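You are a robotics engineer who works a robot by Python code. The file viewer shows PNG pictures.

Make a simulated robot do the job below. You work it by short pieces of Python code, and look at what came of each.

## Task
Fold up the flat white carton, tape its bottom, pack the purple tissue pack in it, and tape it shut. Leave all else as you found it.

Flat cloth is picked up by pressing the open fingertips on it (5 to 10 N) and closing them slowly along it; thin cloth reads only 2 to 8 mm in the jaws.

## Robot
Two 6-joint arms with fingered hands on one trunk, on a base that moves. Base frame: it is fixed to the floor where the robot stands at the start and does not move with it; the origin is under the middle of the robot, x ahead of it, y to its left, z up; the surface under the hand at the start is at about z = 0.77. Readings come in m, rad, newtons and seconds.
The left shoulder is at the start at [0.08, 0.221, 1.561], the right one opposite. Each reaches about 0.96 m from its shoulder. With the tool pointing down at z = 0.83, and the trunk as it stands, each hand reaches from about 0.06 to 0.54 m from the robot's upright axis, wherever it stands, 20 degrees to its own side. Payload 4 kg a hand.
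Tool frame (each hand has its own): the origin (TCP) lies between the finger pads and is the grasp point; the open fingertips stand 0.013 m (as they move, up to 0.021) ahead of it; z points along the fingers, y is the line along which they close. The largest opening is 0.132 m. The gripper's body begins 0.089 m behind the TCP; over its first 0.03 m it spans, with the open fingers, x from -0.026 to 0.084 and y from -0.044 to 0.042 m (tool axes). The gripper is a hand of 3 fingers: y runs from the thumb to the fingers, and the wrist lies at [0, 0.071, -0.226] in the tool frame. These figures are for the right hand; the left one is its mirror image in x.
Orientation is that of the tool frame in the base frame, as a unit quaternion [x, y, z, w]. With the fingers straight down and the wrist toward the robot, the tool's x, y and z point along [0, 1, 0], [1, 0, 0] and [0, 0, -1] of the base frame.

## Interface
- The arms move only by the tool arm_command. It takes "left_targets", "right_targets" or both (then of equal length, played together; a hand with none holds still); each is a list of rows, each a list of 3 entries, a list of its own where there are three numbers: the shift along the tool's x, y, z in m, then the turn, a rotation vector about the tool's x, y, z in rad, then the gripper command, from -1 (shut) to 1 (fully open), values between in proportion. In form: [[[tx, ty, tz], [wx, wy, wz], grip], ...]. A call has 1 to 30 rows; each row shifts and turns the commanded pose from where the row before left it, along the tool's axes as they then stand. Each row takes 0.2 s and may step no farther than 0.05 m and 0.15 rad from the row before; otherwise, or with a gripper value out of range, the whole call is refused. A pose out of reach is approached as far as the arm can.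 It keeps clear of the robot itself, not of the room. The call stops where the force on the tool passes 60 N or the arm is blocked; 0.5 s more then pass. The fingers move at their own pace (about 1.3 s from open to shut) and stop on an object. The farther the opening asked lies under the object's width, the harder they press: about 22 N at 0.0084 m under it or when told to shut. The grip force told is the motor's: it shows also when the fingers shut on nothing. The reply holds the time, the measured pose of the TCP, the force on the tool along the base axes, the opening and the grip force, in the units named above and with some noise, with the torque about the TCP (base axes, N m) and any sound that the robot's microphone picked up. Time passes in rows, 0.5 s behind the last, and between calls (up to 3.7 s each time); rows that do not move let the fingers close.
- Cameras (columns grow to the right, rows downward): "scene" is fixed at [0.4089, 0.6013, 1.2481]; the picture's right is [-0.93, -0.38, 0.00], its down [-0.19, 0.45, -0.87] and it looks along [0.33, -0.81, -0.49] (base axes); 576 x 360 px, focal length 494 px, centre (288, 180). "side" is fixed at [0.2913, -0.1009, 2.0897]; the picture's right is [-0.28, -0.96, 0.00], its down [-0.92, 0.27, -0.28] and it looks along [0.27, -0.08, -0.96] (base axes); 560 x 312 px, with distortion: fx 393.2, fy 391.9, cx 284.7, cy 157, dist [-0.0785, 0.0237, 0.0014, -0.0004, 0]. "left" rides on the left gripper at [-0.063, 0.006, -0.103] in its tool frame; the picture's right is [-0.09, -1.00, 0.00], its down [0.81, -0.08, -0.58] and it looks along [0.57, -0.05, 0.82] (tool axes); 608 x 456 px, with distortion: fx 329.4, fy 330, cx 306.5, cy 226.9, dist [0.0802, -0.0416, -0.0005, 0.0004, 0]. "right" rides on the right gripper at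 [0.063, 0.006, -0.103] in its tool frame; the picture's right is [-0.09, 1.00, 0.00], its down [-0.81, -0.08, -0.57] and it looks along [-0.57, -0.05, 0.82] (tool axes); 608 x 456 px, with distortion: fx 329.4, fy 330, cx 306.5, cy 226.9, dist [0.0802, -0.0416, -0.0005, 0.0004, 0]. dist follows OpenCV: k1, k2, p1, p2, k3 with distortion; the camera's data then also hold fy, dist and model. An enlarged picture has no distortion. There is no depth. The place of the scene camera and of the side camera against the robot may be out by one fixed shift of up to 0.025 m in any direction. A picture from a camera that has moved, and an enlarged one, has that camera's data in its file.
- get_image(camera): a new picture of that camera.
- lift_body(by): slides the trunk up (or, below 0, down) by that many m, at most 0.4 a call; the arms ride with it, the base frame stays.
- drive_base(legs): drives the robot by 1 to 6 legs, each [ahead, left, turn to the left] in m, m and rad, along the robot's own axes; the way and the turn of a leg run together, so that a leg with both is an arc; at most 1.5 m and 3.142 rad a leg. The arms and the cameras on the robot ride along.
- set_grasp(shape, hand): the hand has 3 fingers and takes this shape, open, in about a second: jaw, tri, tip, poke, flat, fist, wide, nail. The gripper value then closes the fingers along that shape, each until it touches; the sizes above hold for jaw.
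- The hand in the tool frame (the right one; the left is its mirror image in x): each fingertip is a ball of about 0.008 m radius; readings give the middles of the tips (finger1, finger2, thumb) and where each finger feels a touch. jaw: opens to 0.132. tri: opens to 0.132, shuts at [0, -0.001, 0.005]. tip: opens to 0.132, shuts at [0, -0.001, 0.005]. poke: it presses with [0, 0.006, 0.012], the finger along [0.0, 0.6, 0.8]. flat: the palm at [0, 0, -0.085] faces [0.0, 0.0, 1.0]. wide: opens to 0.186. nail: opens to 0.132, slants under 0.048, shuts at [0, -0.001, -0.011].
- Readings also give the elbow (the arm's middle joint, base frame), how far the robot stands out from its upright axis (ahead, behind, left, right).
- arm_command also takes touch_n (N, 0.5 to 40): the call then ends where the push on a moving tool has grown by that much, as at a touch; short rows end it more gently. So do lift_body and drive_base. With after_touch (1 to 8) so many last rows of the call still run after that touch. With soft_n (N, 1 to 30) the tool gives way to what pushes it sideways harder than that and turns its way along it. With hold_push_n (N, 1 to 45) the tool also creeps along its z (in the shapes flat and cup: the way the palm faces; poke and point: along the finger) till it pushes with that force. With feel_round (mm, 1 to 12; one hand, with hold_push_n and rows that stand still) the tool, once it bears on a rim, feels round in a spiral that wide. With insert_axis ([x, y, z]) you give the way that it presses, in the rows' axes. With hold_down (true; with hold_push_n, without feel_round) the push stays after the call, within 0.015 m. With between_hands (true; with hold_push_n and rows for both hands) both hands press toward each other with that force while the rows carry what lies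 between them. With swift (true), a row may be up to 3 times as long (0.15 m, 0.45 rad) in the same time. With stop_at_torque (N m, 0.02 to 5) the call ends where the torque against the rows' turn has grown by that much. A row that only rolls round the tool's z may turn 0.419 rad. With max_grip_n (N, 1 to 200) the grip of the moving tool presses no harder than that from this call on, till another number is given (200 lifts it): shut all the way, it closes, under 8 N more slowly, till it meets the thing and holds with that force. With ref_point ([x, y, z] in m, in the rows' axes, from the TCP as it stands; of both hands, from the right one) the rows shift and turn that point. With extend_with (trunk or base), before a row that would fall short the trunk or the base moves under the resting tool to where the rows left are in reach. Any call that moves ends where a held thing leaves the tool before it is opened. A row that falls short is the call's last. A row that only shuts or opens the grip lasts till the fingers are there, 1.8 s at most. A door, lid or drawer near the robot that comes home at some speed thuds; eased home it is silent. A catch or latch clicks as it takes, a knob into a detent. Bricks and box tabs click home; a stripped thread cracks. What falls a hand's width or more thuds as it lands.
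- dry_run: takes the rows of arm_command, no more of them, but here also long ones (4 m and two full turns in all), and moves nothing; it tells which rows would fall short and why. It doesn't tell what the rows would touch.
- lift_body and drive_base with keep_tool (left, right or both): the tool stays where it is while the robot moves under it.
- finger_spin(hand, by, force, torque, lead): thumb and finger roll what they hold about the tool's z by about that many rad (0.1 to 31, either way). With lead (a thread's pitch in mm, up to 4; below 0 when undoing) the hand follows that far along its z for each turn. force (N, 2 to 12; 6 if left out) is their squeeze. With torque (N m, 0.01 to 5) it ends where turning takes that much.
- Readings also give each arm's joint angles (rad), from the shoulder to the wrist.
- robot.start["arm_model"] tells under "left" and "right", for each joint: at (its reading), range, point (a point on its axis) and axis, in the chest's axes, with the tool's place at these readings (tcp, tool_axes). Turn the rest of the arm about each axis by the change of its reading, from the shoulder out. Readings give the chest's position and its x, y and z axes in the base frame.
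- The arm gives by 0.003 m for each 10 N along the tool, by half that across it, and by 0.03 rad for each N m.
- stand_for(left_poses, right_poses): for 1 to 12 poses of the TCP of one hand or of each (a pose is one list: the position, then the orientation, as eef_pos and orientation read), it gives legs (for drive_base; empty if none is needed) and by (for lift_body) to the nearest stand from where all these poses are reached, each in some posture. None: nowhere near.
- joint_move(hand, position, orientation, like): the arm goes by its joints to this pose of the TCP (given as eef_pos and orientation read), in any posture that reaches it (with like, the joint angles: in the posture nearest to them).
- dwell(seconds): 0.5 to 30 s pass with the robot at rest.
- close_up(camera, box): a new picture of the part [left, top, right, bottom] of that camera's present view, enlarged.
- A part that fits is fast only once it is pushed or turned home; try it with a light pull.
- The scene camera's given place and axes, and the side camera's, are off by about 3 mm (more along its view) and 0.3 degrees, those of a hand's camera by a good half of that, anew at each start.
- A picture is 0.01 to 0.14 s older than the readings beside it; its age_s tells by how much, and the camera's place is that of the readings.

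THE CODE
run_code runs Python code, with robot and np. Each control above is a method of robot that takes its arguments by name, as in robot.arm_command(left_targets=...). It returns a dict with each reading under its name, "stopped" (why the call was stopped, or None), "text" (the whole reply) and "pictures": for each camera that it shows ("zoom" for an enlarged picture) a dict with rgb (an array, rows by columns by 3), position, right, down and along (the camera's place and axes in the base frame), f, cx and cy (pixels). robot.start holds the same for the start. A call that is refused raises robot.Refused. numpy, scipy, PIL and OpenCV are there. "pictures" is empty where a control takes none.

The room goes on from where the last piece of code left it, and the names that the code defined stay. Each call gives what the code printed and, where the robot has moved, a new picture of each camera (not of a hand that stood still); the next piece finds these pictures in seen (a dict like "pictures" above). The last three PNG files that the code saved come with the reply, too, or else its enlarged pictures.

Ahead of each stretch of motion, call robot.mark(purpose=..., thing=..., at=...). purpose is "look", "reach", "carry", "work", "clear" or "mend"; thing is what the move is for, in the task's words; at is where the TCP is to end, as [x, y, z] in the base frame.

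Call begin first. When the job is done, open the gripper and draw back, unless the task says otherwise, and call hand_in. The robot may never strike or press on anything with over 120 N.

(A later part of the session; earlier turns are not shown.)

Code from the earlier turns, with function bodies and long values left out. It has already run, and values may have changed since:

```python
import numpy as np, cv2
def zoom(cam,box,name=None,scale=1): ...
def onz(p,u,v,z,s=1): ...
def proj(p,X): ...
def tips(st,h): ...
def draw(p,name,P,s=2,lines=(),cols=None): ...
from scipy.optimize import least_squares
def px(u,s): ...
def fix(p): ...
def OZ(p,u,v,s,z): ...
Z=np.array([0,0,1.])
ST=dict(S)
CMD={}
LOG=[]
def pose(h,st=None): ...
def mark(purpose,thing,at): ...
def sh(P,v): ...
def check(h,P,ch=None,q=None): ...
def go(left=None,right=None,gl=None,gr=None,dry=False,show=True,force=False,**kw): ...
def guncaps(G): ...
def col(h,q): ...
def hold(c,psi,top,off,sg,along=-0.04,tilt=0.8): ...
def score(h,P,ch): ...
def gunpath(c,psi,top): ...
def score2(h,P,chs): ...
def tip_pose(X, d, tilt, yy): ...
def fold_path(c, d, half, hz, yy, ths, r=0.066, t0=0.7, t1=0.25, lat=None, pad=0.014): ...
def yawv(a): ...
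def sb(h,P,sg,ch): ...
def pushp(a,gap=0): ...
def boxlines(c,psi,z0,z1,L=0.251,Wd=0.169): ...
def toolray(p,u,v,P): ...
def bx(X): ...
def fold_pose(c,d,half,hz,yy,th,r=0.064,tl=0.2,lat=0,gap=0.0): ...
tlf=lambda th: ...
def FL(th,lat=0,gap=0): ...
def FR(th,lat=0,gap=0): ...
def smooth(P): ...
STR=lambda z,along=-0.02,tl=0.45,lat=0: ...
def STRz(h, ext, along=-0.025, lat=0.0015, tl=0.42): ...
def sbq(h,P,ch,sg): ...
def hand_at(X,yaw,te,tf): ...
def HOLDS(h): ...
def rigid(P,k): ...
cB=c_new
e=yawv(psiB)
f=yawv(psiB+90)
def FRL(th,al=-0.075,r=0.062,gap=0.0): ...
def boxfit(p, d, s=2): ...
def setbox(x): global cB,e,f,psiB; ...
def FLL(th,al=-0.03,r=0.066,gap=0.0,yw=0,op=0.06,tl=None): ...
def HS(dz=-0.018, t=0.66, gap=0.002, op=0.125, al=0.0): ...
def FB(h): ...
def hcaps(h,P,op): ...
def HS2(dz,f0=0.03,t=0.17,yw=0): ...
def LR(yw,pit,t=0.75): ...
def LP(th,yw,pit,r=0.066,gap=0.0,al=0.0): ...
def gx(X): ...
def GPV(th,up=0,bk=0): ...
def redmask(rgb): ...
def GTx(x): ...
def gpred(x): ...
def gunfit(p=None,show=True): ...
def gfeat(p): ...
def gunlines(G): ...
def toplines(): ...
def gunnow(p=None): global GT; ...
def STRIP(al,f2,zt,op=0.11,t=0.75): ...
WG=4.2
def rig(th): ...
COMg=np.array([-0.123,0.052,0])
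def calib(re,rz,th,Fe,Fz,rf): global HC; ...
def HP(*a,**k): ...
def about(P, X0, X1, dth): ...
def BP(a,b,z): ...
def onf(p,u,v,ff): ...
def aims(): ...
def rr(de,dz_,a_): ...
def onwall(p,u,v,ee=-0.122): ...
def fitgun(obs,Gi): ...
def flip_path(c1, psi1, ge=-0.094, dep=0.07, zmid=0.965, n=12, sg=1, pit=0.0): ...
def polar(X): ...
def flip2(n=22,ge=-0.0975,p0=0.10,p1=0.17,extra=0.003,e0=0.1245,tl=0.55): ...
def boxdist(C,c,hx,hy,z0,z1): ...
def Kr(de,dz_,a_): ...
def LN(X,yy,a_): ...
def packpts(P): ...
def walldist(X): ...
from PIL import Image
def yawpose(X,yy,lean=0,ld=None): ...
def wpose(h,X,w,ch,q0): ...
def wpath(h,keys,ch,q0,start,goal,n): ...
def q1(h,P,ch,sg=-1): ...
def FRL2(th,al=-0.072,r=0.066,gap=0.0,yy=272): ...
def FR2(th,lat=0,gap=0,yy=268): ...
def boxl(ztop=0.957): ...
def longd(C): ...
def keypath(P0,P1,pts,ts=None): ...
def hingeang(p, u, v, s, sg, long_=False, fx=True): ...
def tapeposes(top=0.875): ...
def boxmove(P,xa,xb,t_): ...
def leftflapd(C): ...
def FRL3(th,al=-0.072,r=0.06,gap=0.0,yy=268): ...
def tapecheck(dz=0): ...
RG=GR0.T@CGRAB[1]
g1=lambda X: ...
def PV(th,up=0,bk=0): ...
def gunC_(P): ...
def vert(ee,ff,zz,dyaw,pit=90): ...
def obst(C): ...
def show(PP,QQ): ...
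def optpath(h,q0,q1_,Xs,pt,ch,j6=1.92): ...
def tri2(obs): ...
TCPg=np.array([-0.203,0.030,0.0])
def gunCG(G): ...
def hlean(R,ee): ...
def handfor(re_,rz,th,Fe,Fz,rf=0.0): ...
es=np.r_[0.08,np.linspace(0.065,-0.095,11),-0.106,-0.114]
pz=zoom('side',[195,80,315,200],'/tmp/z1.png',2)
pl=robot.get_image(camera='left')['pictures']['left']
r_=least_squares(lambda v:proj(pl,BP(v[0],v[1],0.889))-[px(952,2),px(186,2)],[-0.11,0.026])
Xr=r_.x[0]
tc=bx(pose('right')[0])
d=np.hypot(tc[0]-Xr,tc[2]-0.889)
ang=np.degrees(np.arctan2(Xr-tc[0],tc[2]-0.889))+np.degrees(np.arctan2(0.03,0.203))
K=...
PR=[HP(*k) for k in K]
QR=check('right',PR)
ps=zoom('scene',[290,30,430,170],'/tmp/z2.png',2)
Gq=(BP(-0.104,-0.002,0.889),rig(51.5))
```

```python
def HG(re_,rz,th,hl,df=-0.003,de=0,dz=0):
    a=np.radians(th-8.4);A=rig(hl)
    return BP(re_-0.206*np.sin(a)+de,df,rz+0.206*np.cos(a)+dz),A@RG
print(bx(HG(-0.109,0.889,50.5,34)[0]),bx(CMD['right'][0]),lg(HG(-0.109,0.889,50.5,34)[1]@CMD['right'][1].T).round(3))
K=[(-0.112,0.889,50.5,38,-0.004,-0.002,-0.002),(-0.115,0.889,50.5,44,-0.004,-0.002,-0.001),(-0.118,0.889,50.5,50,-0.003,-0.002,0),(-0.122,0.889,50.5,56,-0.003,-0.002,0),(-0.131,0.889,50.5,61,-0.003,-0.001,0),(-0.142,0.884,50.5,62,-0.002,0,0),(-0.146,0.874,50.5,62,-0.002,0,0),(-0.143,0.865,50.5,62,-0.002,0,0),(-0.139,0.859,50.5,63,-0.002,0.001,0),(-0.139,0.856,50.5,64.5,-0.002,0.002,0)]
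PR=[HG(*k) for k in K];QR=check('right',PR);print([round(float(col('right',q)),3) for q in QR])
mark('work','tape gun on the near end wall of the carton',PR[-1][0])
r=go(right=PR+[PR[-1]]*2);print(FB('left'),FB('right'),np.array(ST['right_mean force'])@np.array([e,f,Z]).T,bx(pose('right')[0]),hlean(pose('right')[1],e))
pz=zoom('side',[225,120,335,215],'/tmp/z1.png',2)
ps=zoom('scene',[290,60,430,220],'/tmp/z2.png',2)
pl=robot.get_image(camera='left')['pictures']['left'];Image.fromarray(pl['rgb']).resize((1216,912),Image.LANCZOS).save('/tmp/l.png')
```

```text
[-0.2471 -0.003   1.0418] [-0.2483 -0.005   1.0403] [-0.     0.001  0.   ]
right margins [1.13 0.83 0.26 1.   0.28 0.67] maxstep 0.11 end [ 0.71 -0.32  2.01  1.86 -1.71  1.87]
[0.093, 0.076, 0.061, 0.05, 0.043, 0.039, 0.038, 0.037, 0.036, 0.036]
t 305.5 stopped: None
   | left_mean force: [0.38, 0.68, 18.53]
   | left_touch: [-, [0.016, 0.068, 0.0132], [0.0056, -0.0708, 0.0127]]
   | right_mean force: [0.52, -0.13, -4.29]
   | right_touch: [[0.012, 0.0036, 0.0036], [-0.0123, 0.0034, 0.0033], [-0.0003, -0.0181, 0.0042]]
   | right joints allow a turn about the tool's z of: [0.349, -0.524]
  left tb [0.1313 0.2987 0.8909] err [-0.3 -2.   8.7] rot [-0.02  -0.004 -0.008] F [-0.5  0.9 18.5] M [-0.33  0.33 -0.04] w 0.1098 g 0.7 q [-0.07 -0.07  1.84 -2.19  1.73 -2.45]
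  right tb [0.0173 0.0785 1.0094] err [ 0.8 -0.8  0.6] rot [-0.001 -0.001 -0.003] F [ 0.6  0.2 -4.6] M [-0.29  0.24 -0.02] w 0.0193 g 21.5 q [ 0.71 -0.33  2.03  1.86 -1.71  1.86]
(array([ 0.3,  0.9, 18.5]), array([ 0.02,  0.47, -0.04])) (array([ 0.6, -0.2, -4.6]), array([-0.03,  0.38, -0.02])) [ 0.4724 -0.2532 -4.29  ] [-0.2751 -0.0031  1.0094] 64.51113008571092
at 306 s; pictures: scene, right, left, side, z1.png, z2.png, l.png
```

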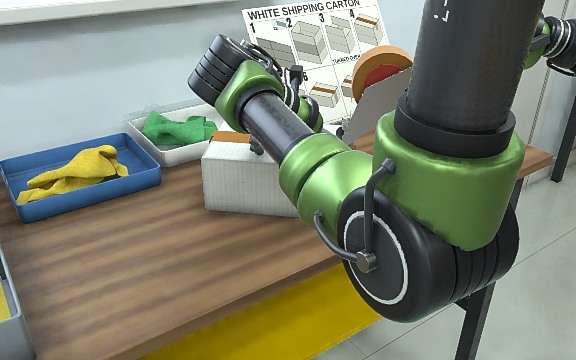

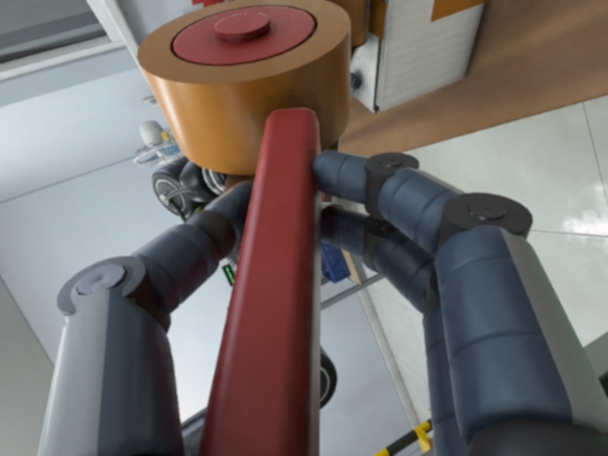

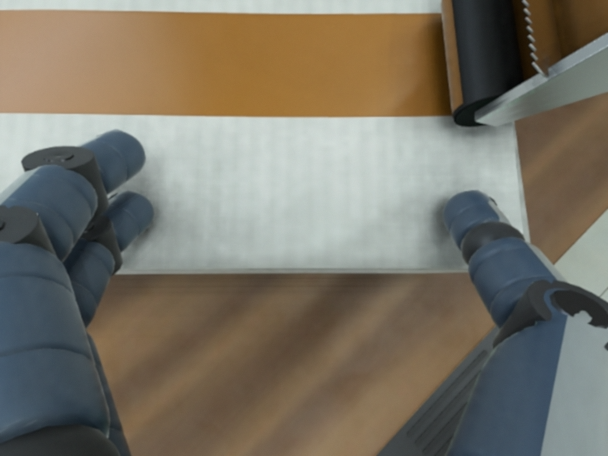

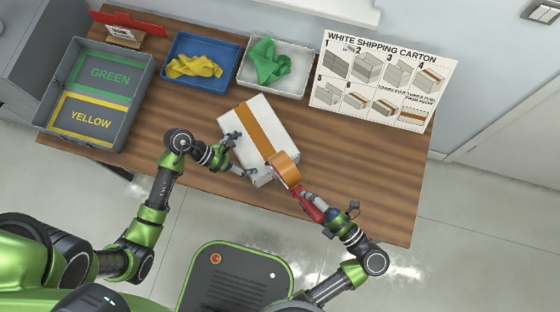

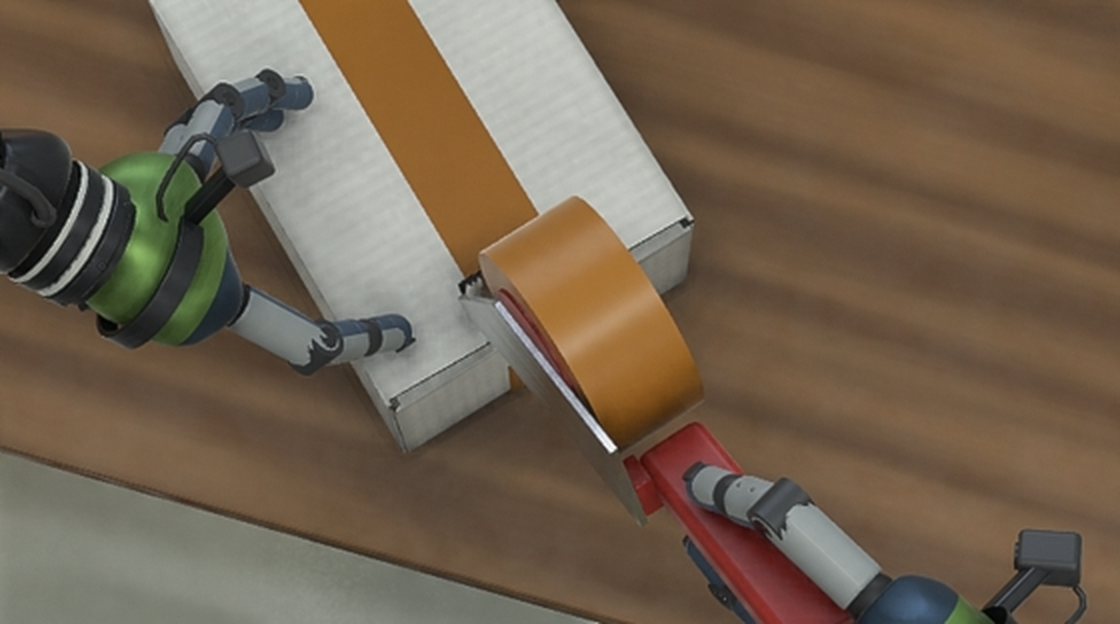

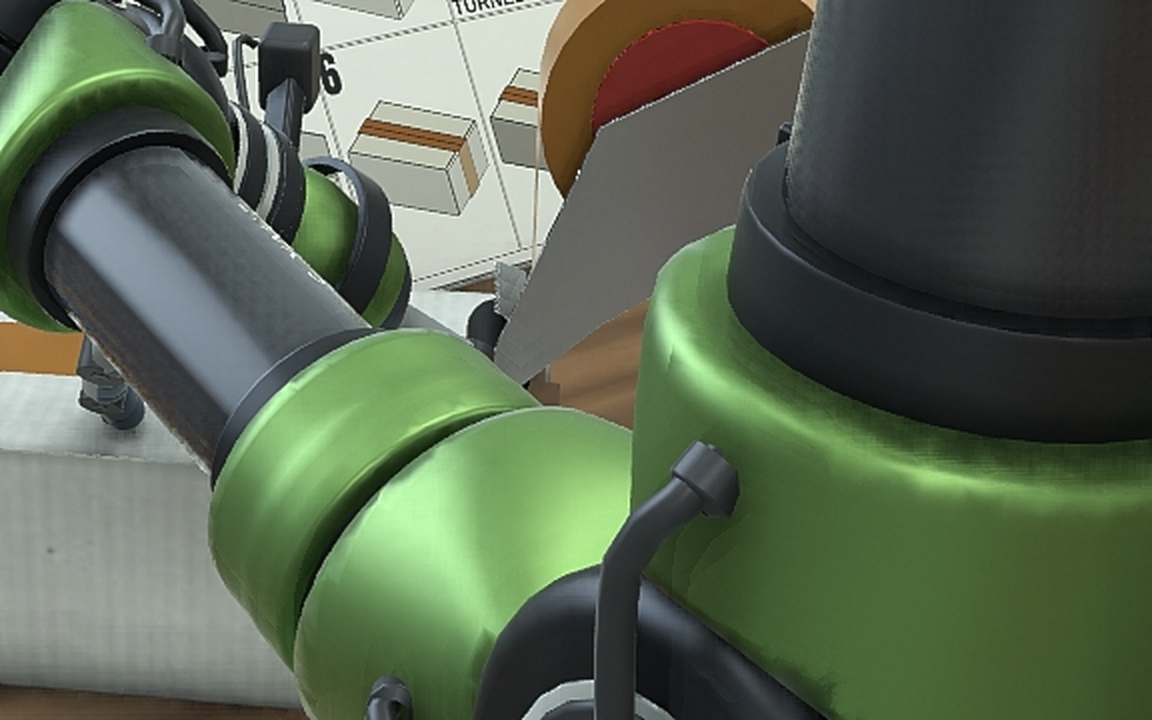

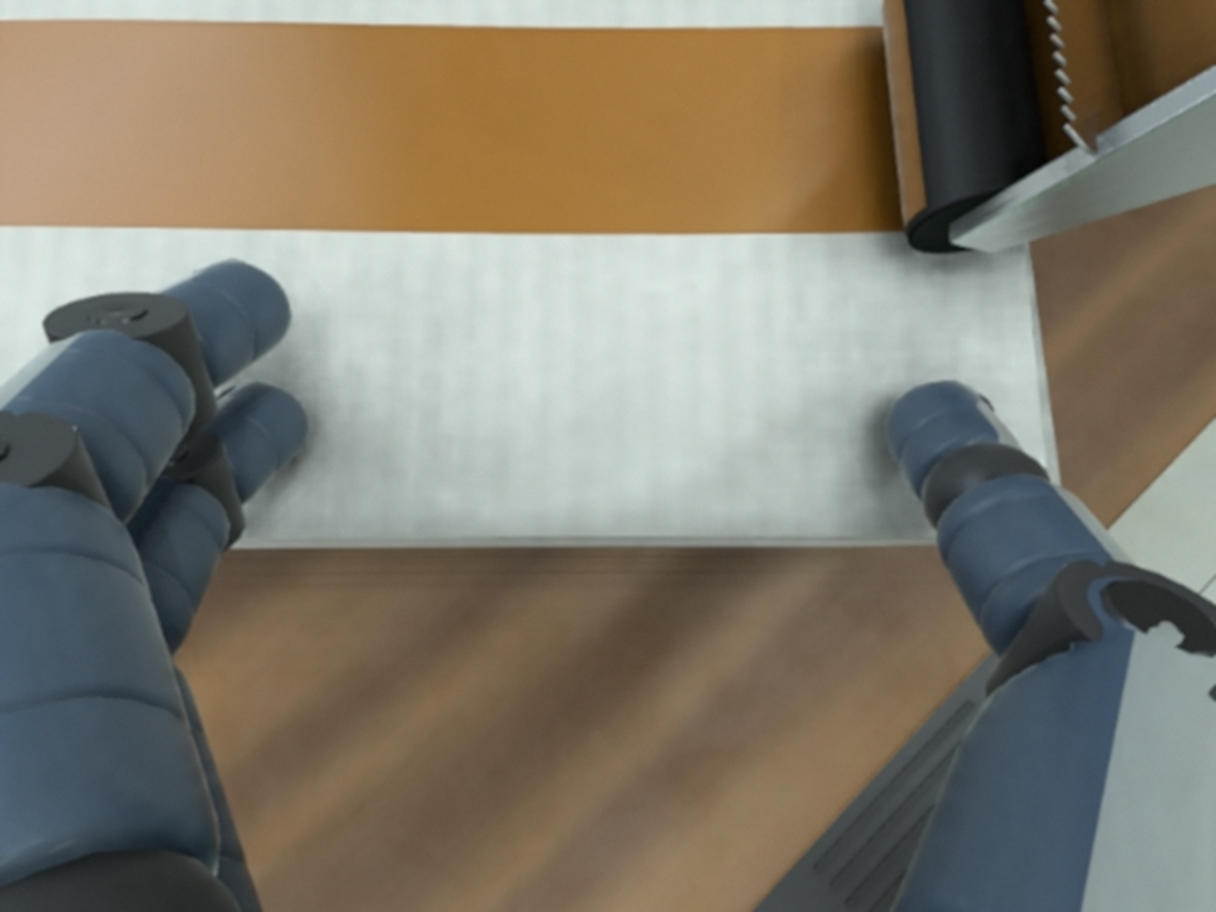

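```python
def HG(re_,rz,th,hl,df=-0.005,de=0,dz=0):
    a=np.radians(th-8.4);A=rig(hl)
    return BP(re_-0.205*np.sin(a)+de,df,rz+0.205*np.cos(a)+dz),A@RG
print(bx(HG(-0.109,0.890,62.6,64.5)[0]),bx(CMD['right'][0]))
K=[(-0.122,0.890,60,62),(-0.136,0.888,57.5,59.5),(-0.145,0.879,55,57),(-0.146,0.868,54,56),(-0.142,0.860,54,56),(-0.139,0.857,54,58),(-0.139,0.856,54,62),(-0.139,0.855,54,65.5,-0.005,0.001),(-0.139,0.854,54,67,-0.005,0.0015)]
PR=[HG(*k) for k in K];QR=check('right',PR);print([round(float(col('right',q)),3) for q in QR])
mark('work','tape gun on the near end wall of the carton',PR[-1][0])
r=go(right=PR+[PR[-1]]*2);print(FB('left'),FB('right'),np.array(ST['right_mean force'])@np.array([e,f,Z]).T,bx(pose('right')[0]),hlean(pose('right')[1],e))
pz=zoom('side',[225,120,335,215],'/tmp/z1.png',2)
ps=zoom('scene',[290,60,430,220],'/tmp/z2.png',2)
```

```text
[-0.2753 -0.005   1.0099] [-0.2751 -0.002   1.0088]
right margins [1.12 0.83 0.45 0.97 0.25 1.  ] maxstep 0.06 end [ 0.74 -0.32  1.95  1.9  -1.76  1.81]
[0.039, 0.041, 0.042, 0.041, 0.04, 0.039, 0.038, 0.038, 0.038]
t 308.0 stopped: None
   | left_mean force: [3.94, 1.42, 18.07]
   | left_touch: [-, [0.016, 0.0699, 0.0127], [0.005, -0.0676, 0.012]]
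   | right_mean force: [-10.35, -2.82, -4.43]
   | right_touch: [[0.0126, 0.0109, 0.0048], [-0.0107, 0.0079, 0.0054], [-0.0014, -0.0141, 0.0019]]
   | right joints allow a turn about the tool's z of: [0.349, -0.349]
   | heard: rip
  left tb [0.1319 0.2987 0.8907] err [ 0.3 -2.   8.5] rot [-0.023 -0.002  0.001] F [ 2.4  2.4 17.5] M [-0.5   0.42  0.12] w 0.1069 g 0.1 q [-0.06 -0.06  1.84 -2.18  1.72 -2.45]
  right tb [0.0124 0.0656 0.9967] err [-0.1 -5.2 -0.7] rot [-0.034  0.034  0.001] F [-7.8 -8.1 -4.1] M [-1.38  1.32  0.2 ] w 0.0193 g 22.0 q [ 0.76 -0.32  1.98  1.86 -1.77  1.85]
(array([ 3.4, -0.1, 17.5]), array([-0.04,  0.65,  0.12])) (array([-11.2,   0. ,  -4.1]), array([0.01, 1.91, 0.2 ])) [-10.7254  -0.2026  -4.43  ] [-0.2878 -0.0085  0.9967] 64.27426487170061
at 308 s; pictures: scene, right, side, z1.png, z2.png
```

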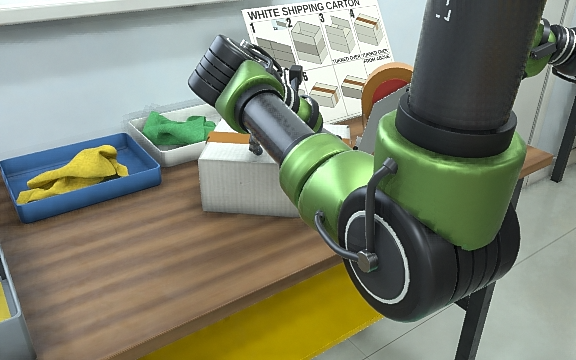

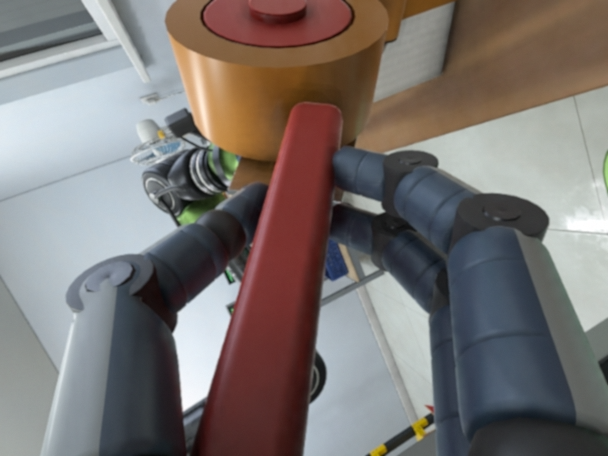

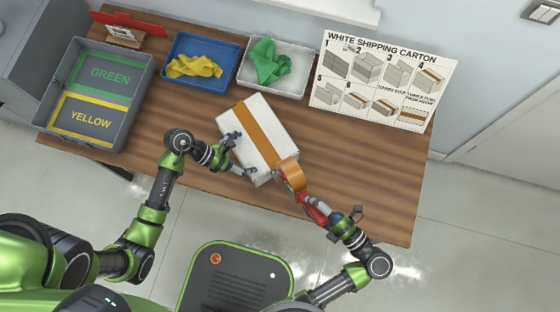

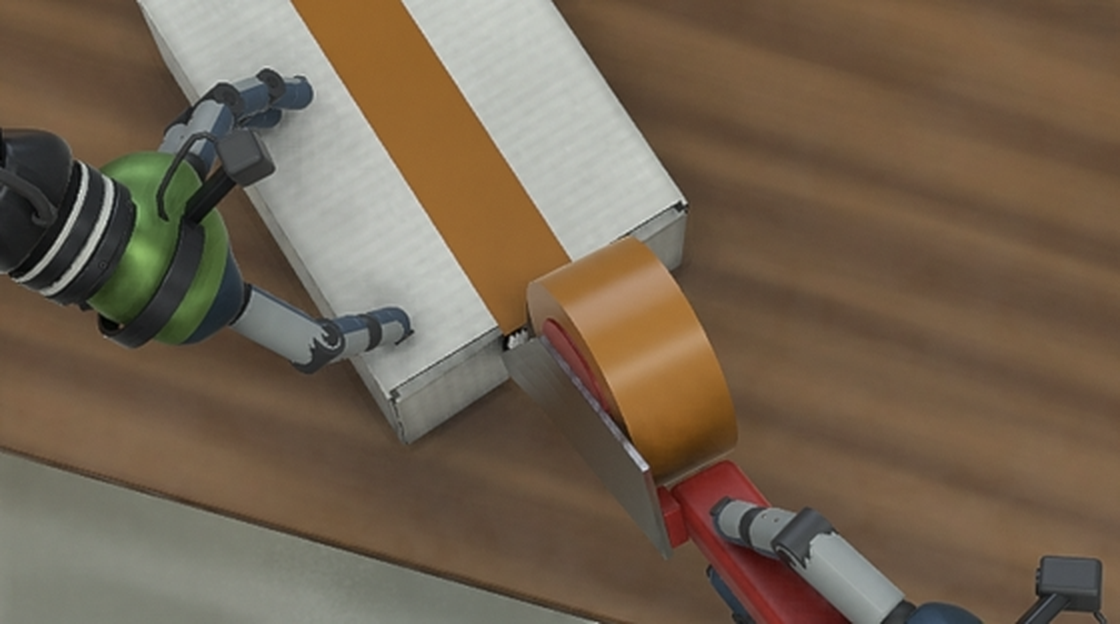

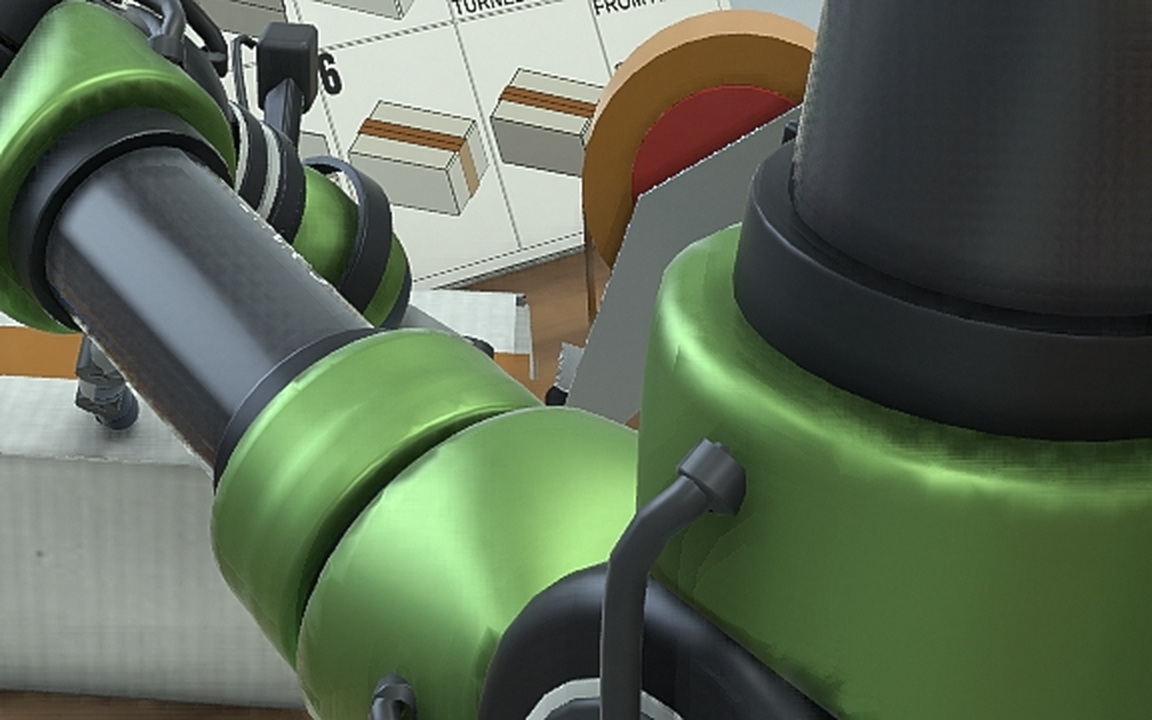

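```python
P0=CMD['right']
PR=[sh(P0,-e*de-Z*dz) for de,dz in[(0.003,0.004),(0.004,0.012),(0.004,0.021),(0.004,0.03),(0.004,0.038),(0.004,0.044)]]
check('right',PR)
r=go(right=PR+[PR[-1]]*2);print(FB('left'),FB('right'),np.array(ST['right_mean force'])@np.array([e,f,Z]).T,bx(pose('right')[0]),hlean(pose('right')[1],e))
pz=zoom('side',[225,120,335,215],'/tmp/z1.png',2)
ps=zoom('scene',[290,60,430,220],'/tmp/z2.png',2)
```

```text
right margins [1.11 0.83 0.63 0.97 0.2  1.2 ] maxstep 0.03 end [ 0.75 -0.3   1.81  1.87 -1.81  1.7 ]
t 309.7 stopped: None
   | left_mean force: [3.25, 0.61, 17.38]
   | left_touch: [-, [0.0163, 0.0705, 0.013], [0.0046, -0.0672, 0.0116]]
   | right_mean force: [-8.89, -3.21, -3.13]
   | right_touch: [[0.0125, 0.0107, 0.0044], [-0.0114, 0.0082, 0.0045], [-0.0008, -0.0143, 0.0033]]
   | right joints allow a turn about the tool's z of: [0.524, -0.349]
   | heard: rip, snap, rip
  left tb [0.1319 0.2987 0.8907] err [ 0.3 -2.   8.5] rot [-0.023 -0.002  0.001] F [ 3.4  2.9 17.5] M [-0.47  0.38  0.14] w 0.1068 g 0.5 q [-0.06 -0.07  1.84 -2.18  1.72 -2.45]
  right tb [0.0111 0.0631 0.9531] err [ 1.4 -4.8 -0.3] rot [-0.025  0.021 -0.002] F [-6.6 -7.4 -3.4] M [-1.11  0.97  0.09] w 0.0193 g 21.5 q [ 0.77 -0.31  1.84  1.85 -1.82  1.72]
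(array([ 4.4, -0.5, 17.5]), array([-0.04,  0.6 ,  0.14])) (array([-9.9, -0.3, -3.4]), array([-0.06,  1.47,  0.09])) [-9.4051 -0.9379 -3.13  ] [-0.2905 -0.0093  0.9531] 65.1430971260229
at 310 s; pictures: scene, right, side, z1.png, z2.png
```

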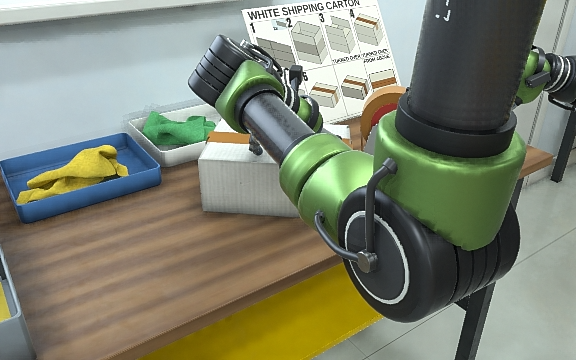

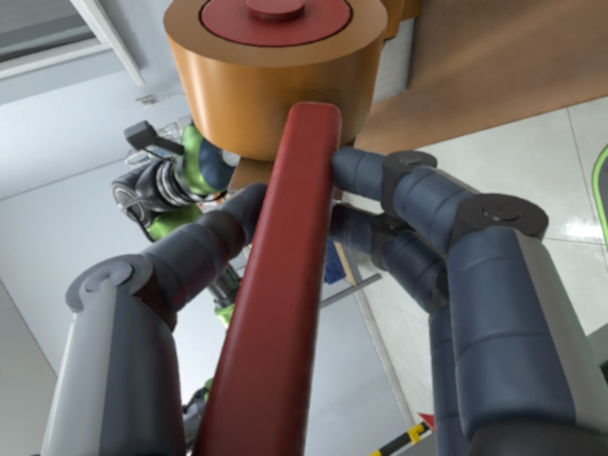

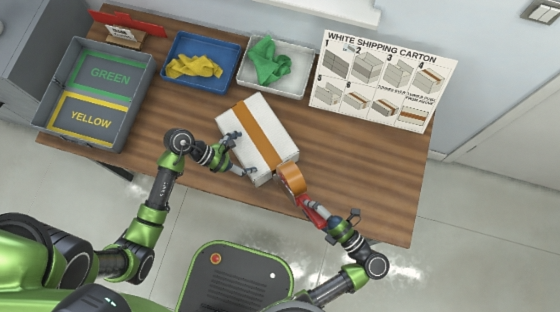

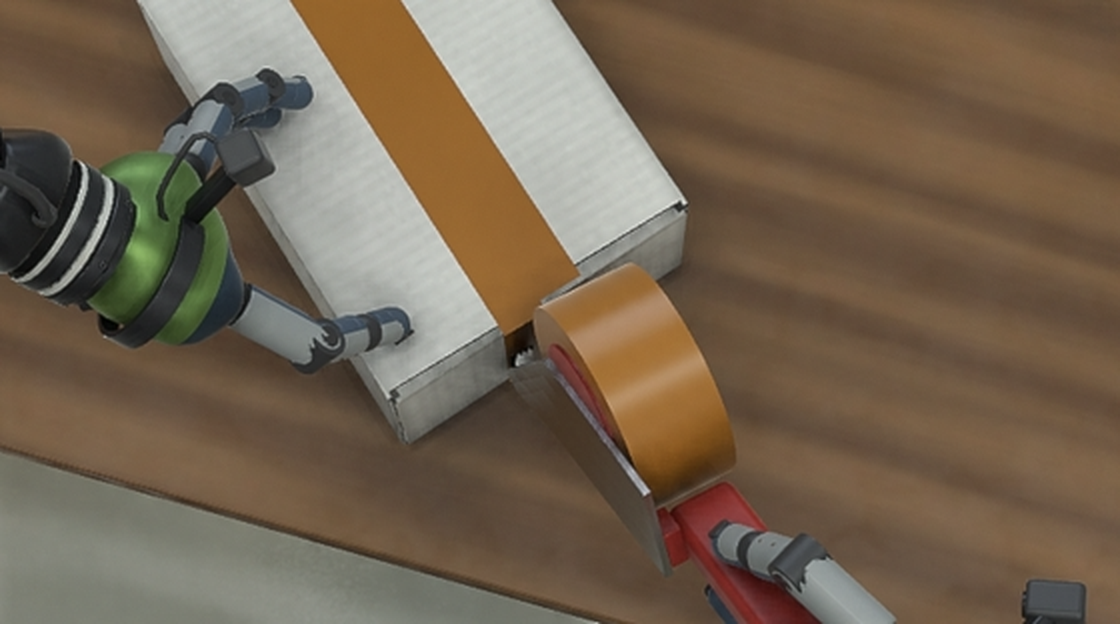

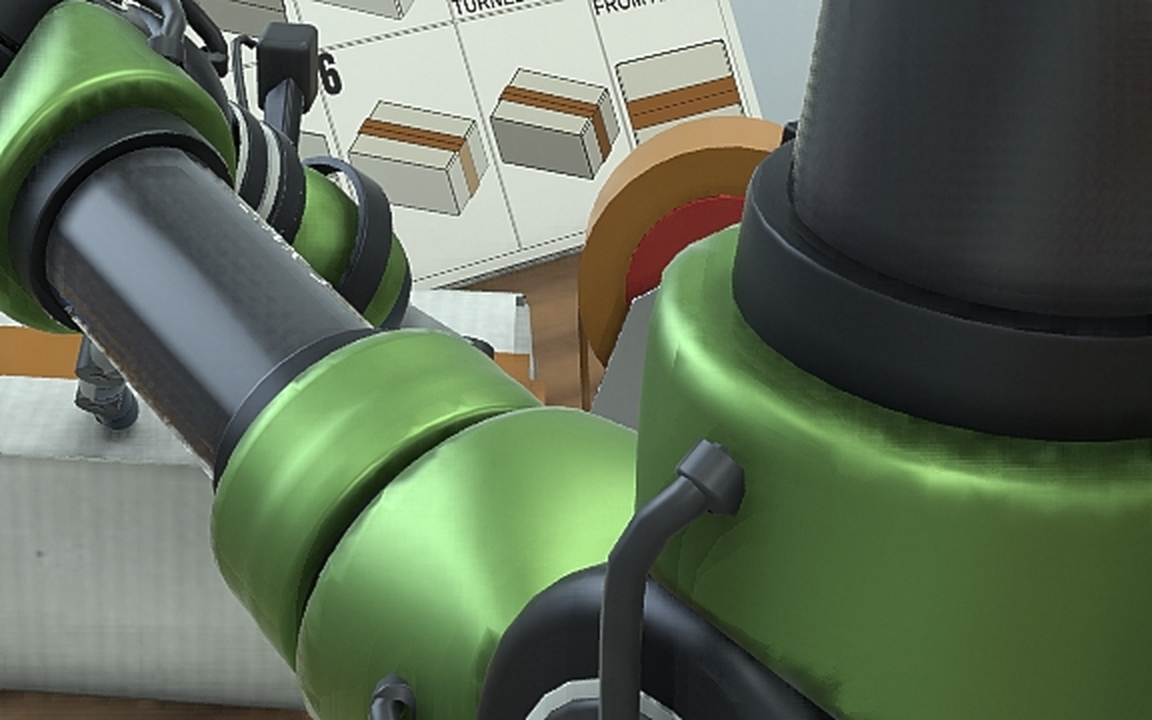

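```python
pz=zoom('side',[255,150,305,190],'/tmp/z1.png',2)
pr=zoom('right',[300,0,500,140],'/tmp/r.png',2)
pl=zoom('left',[430,0,608,200],'/tmp/l.png',2)
print(LOG[-1][-600:]);print(LOG[68][-300:])
```

```text
123, 0.012, 0.0037], [-0.0008, -0.0198, 0.003]]
right_touch: [[0.0125, 0.0107, 0.0044], [-0.0114, 0.0082, 0.0045], [-0.0008, -0.0143, 0.0033]]
right_joint angles: [0.771, -0.311, 0.0, 1.838, 1.847, -1.819, 1.719]
right_elbow: [0.1583, 0.0098, 1.0358]
right joints allow a turn about the tool's z of: [0.524, -0.349]
trunk travel left (down, up): [-0.652, 0.188]
robot x, y, heading: [0.2294, 0.1657, -0.566]
stands out: [0.563, 0.29, 0.296, 0.465]
chest position: [0.227, 0.1633, 1.4021]
chest axes: [[0.8424, -0.5388, 0.0003], [0.5388, 0.8424, 0.0009], [-0.0007, -0.0006, 1.0]]
heard: rip, snap, rip
's z of: [0.524, -0.698]
trunk travel left (down, up): [-0.742, 0.098]
robot x, y, heading: [0.2294, 0.1657, -0.566]
stands out: [0.556, 0.29, 0.296, 0.404]
chest position: [0.2264, 0.1628, 1.4895]
chest axes: [[0.8424, -0.5389, 0.0005], [0.5389, 0.8424, 0.0007], [-0.0008, -0.0004, 1.0]]
heard: snap
at 310 s; pictures: z1.png, r.png, l.png
```

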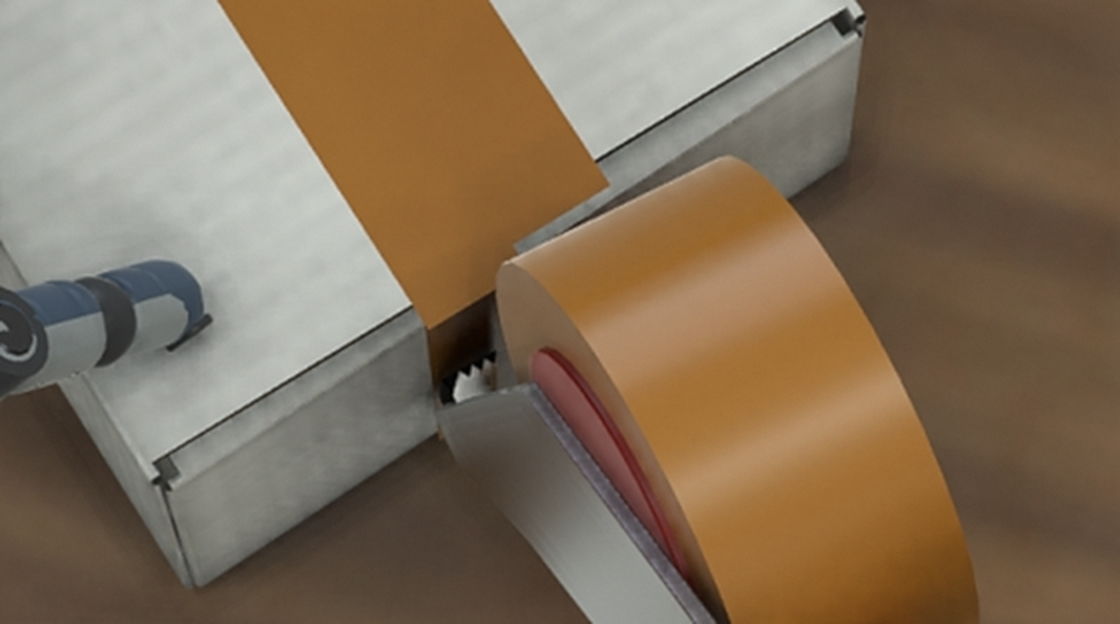

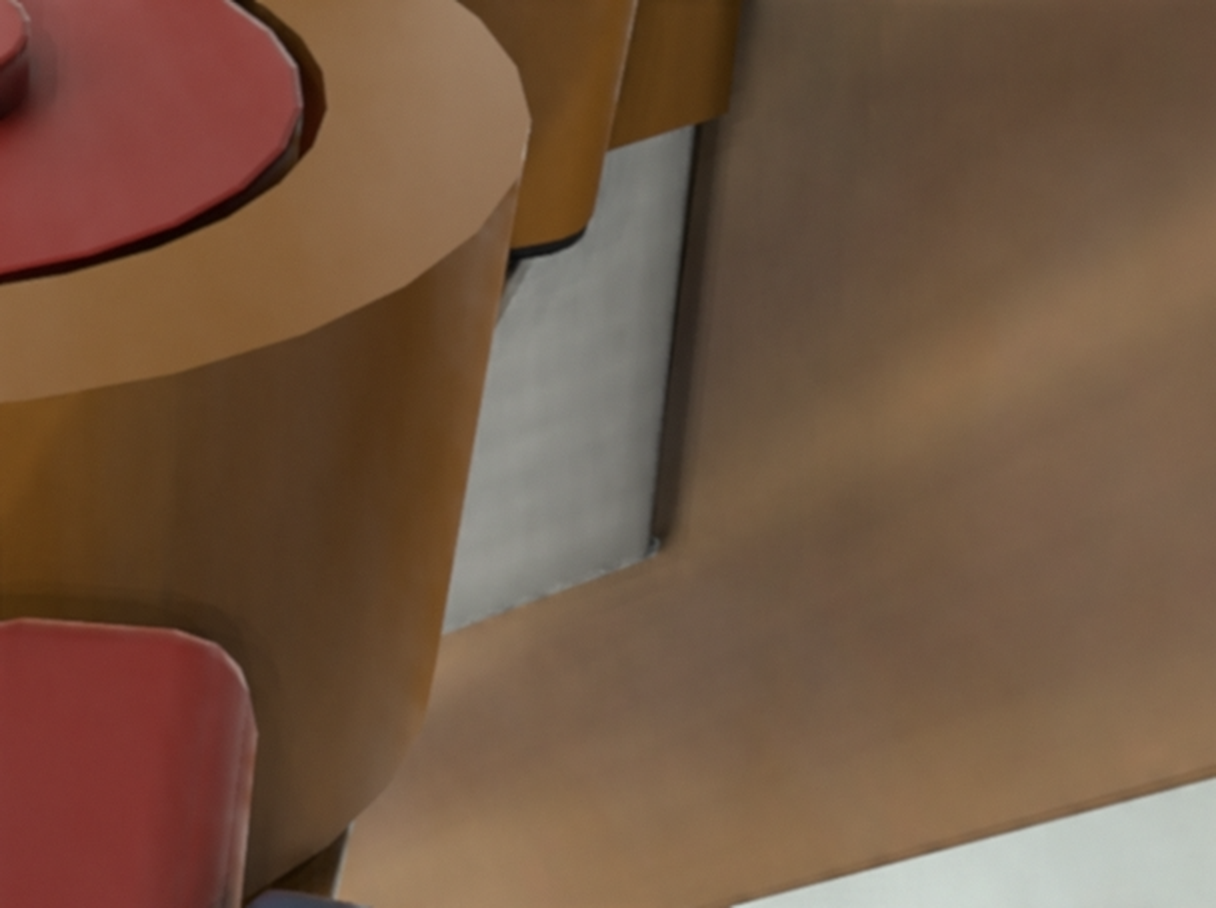

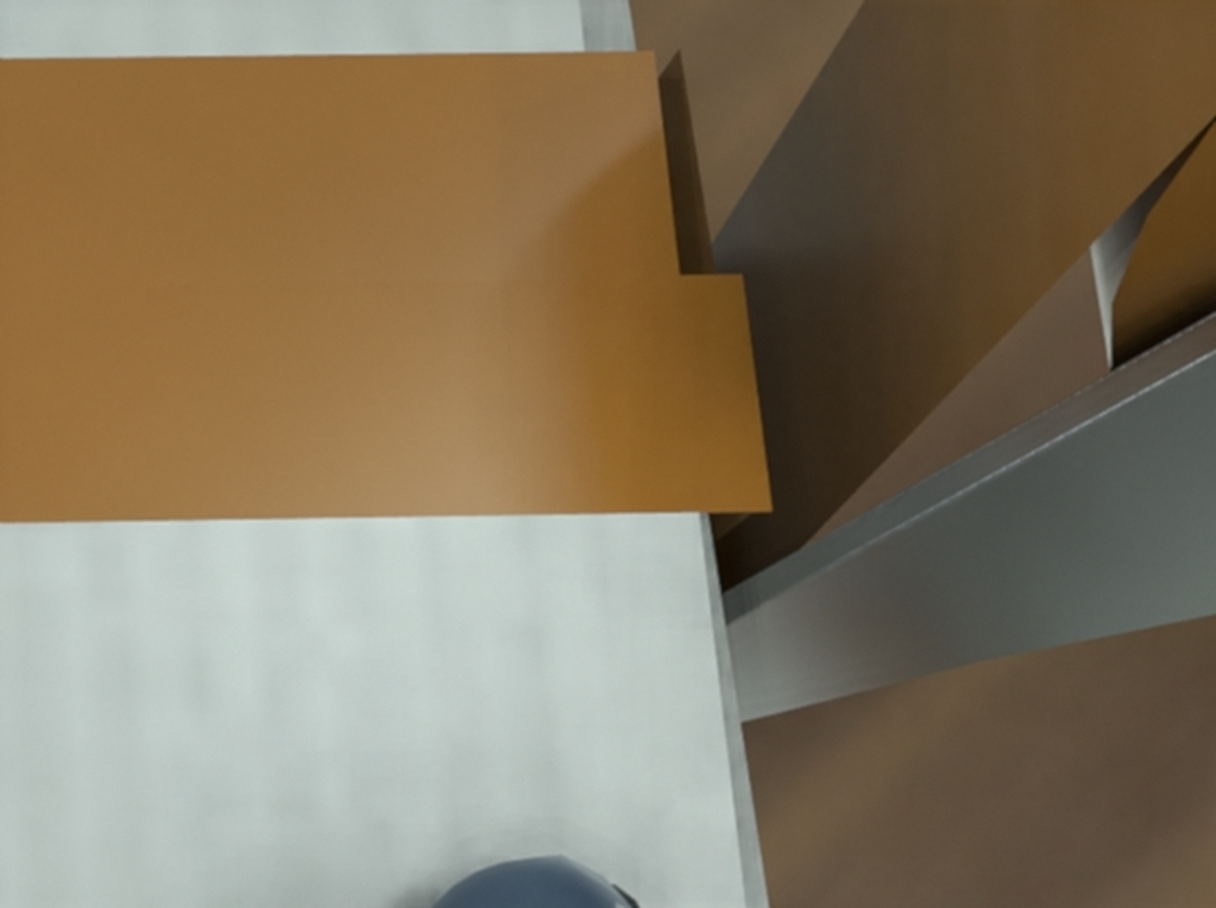

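```python
pz=zoom('side',[225,120,335,215],'/tmp/z1.png',2)
print([bx(OZ(pz,u,v,2,z)).round(4) for u,v,z in[(392,402,0.872),(688,208,0.872),(405,442,0.768),(684,268,0.768)]])
Gq=(BP(-0.133,0.0,0.822),rig(58))
draw(fix(ps),'/tmp/z2.png',[pose('right')[0]],2,gunlines(Gq));draw(fix(pz),'/tmp/z1.png',[pose('right')[0]],2,gunlines(Gq))
```

```text
[array([-0.1258,  0.0842,  0.872 ]), array([-0.1148, -0.0898,  0.872 ]), array([-0.1233,  0.0837,  0.768 ]), array([-0.1168, -0.0906,  0.768 ])]
at 310 s; pictures: z2.png, z1.png
```

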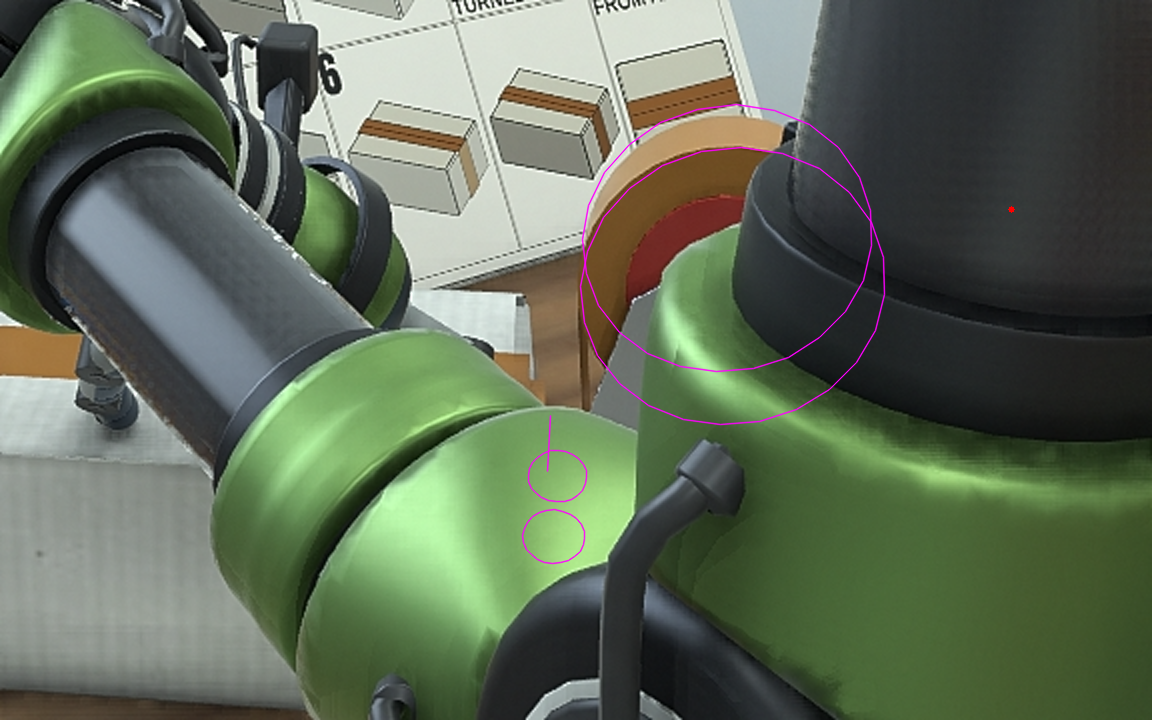

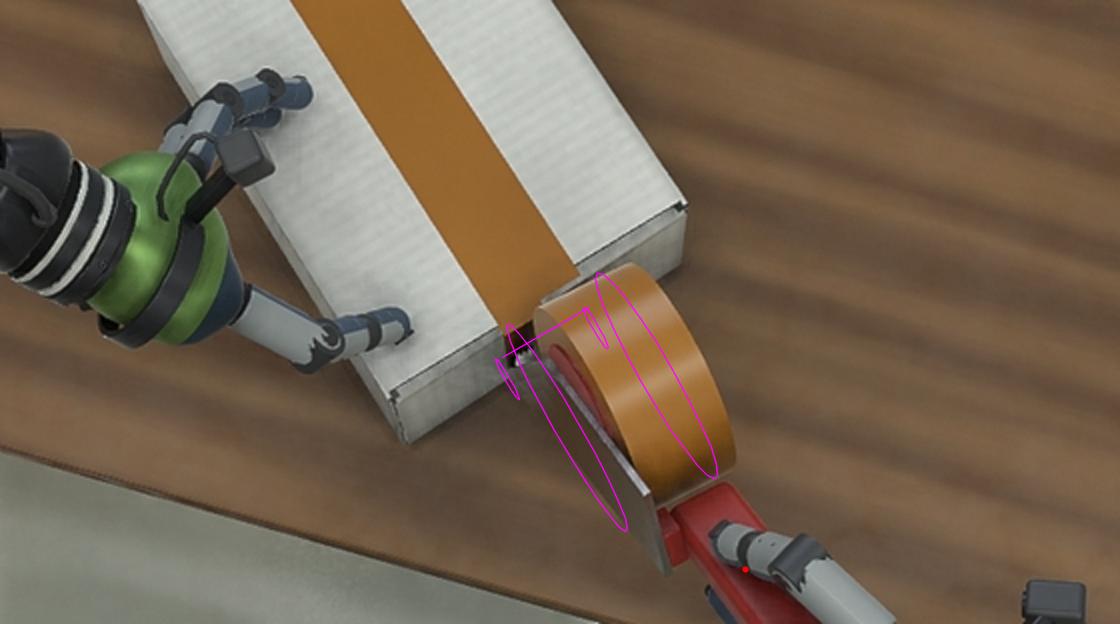

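```python
X0=BP(-0.133,-0.006,0.822);P0=CMD['right']
PR=[about(P0,X0,X0-e*de-Z*dz,-a) for a,de,dz in[(3,0.002,0.001),(8,0.003,0.002),(13,0.003,0.002),(17,0.003,0.002),(19,0.003,0.002)]]
check('right',PR)
mark('work','tape gun (cut the tape)',PR[-1][0])
r=go(right=PR+[PR[-1]]*2);print(FB('left'),FB('right'),np.array(ST['right_mean force'])@np.array([e,f,Z]).T,bx(pose('right')[0]),hlean(pose('right')[1],e))
pz=zoom('side',[225,120,335,215],'/tmp/z1.png',2)
```

```text
right margins [1.14 0.84 0.44 1.03 0.24 0.97] maxstep 0.09 end [ 0.5  -0.28  2.12  1.55 -1.55  2.04]
t 311.5 stopped: None
   | left_mean force: [3.43, -0.31, 17.88]
   | left_touch: [-, [0.0156, 0.0697, 0.013], [0.0051, -0.0678, 0.0117]]
   | right_mean force: [-5.81, -1.04, -2.04]
   | right_touch: [[0.0119, 0.0098, 0.0049], [-0.0114, 0.0063, 0.005], [-0.0012, -0.0138, 0.0033]]
   | right joints allow a turn about the tool's z of: [0.698, -0.698]
   | heard: snap
  left tb [0.1319 0.3001 0.8916] err [ 0.3 -0.6  9.4] rot [-0.021 -0.003  0.003] F [ 2.8  2.  17.8] M [-0.45  0.39  0.17] w 0.1066 g 0.5 q [-0.07 -0.07  1.84 -2.18  1.72 -2.45]
  right tb [0.0432 0.1    0.9955] err [ 0.3 -2.8  0.8] rot [-0.01   0.012  0.002] F [-4.9 -4.4 -2.3] M [-0.72  0.84  0.23] w 0.0191 g 21.8 q [ 0.52 -0.28  2.14  1.54 -1.56  2.06]
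(array([ 3.3, -0.6, 17.8]), array([-0.03,  0.59,  0.17])) (array([-6.6,  0.5, -2.3]), array([0.11, 1.11, 0.23])) [-5.8879  0.4128 -2.04  ] [-0.2416 -0.0072  0.9955] 47.091456196909164
at 311 s; pictures: scene, right, side, z1.png
```

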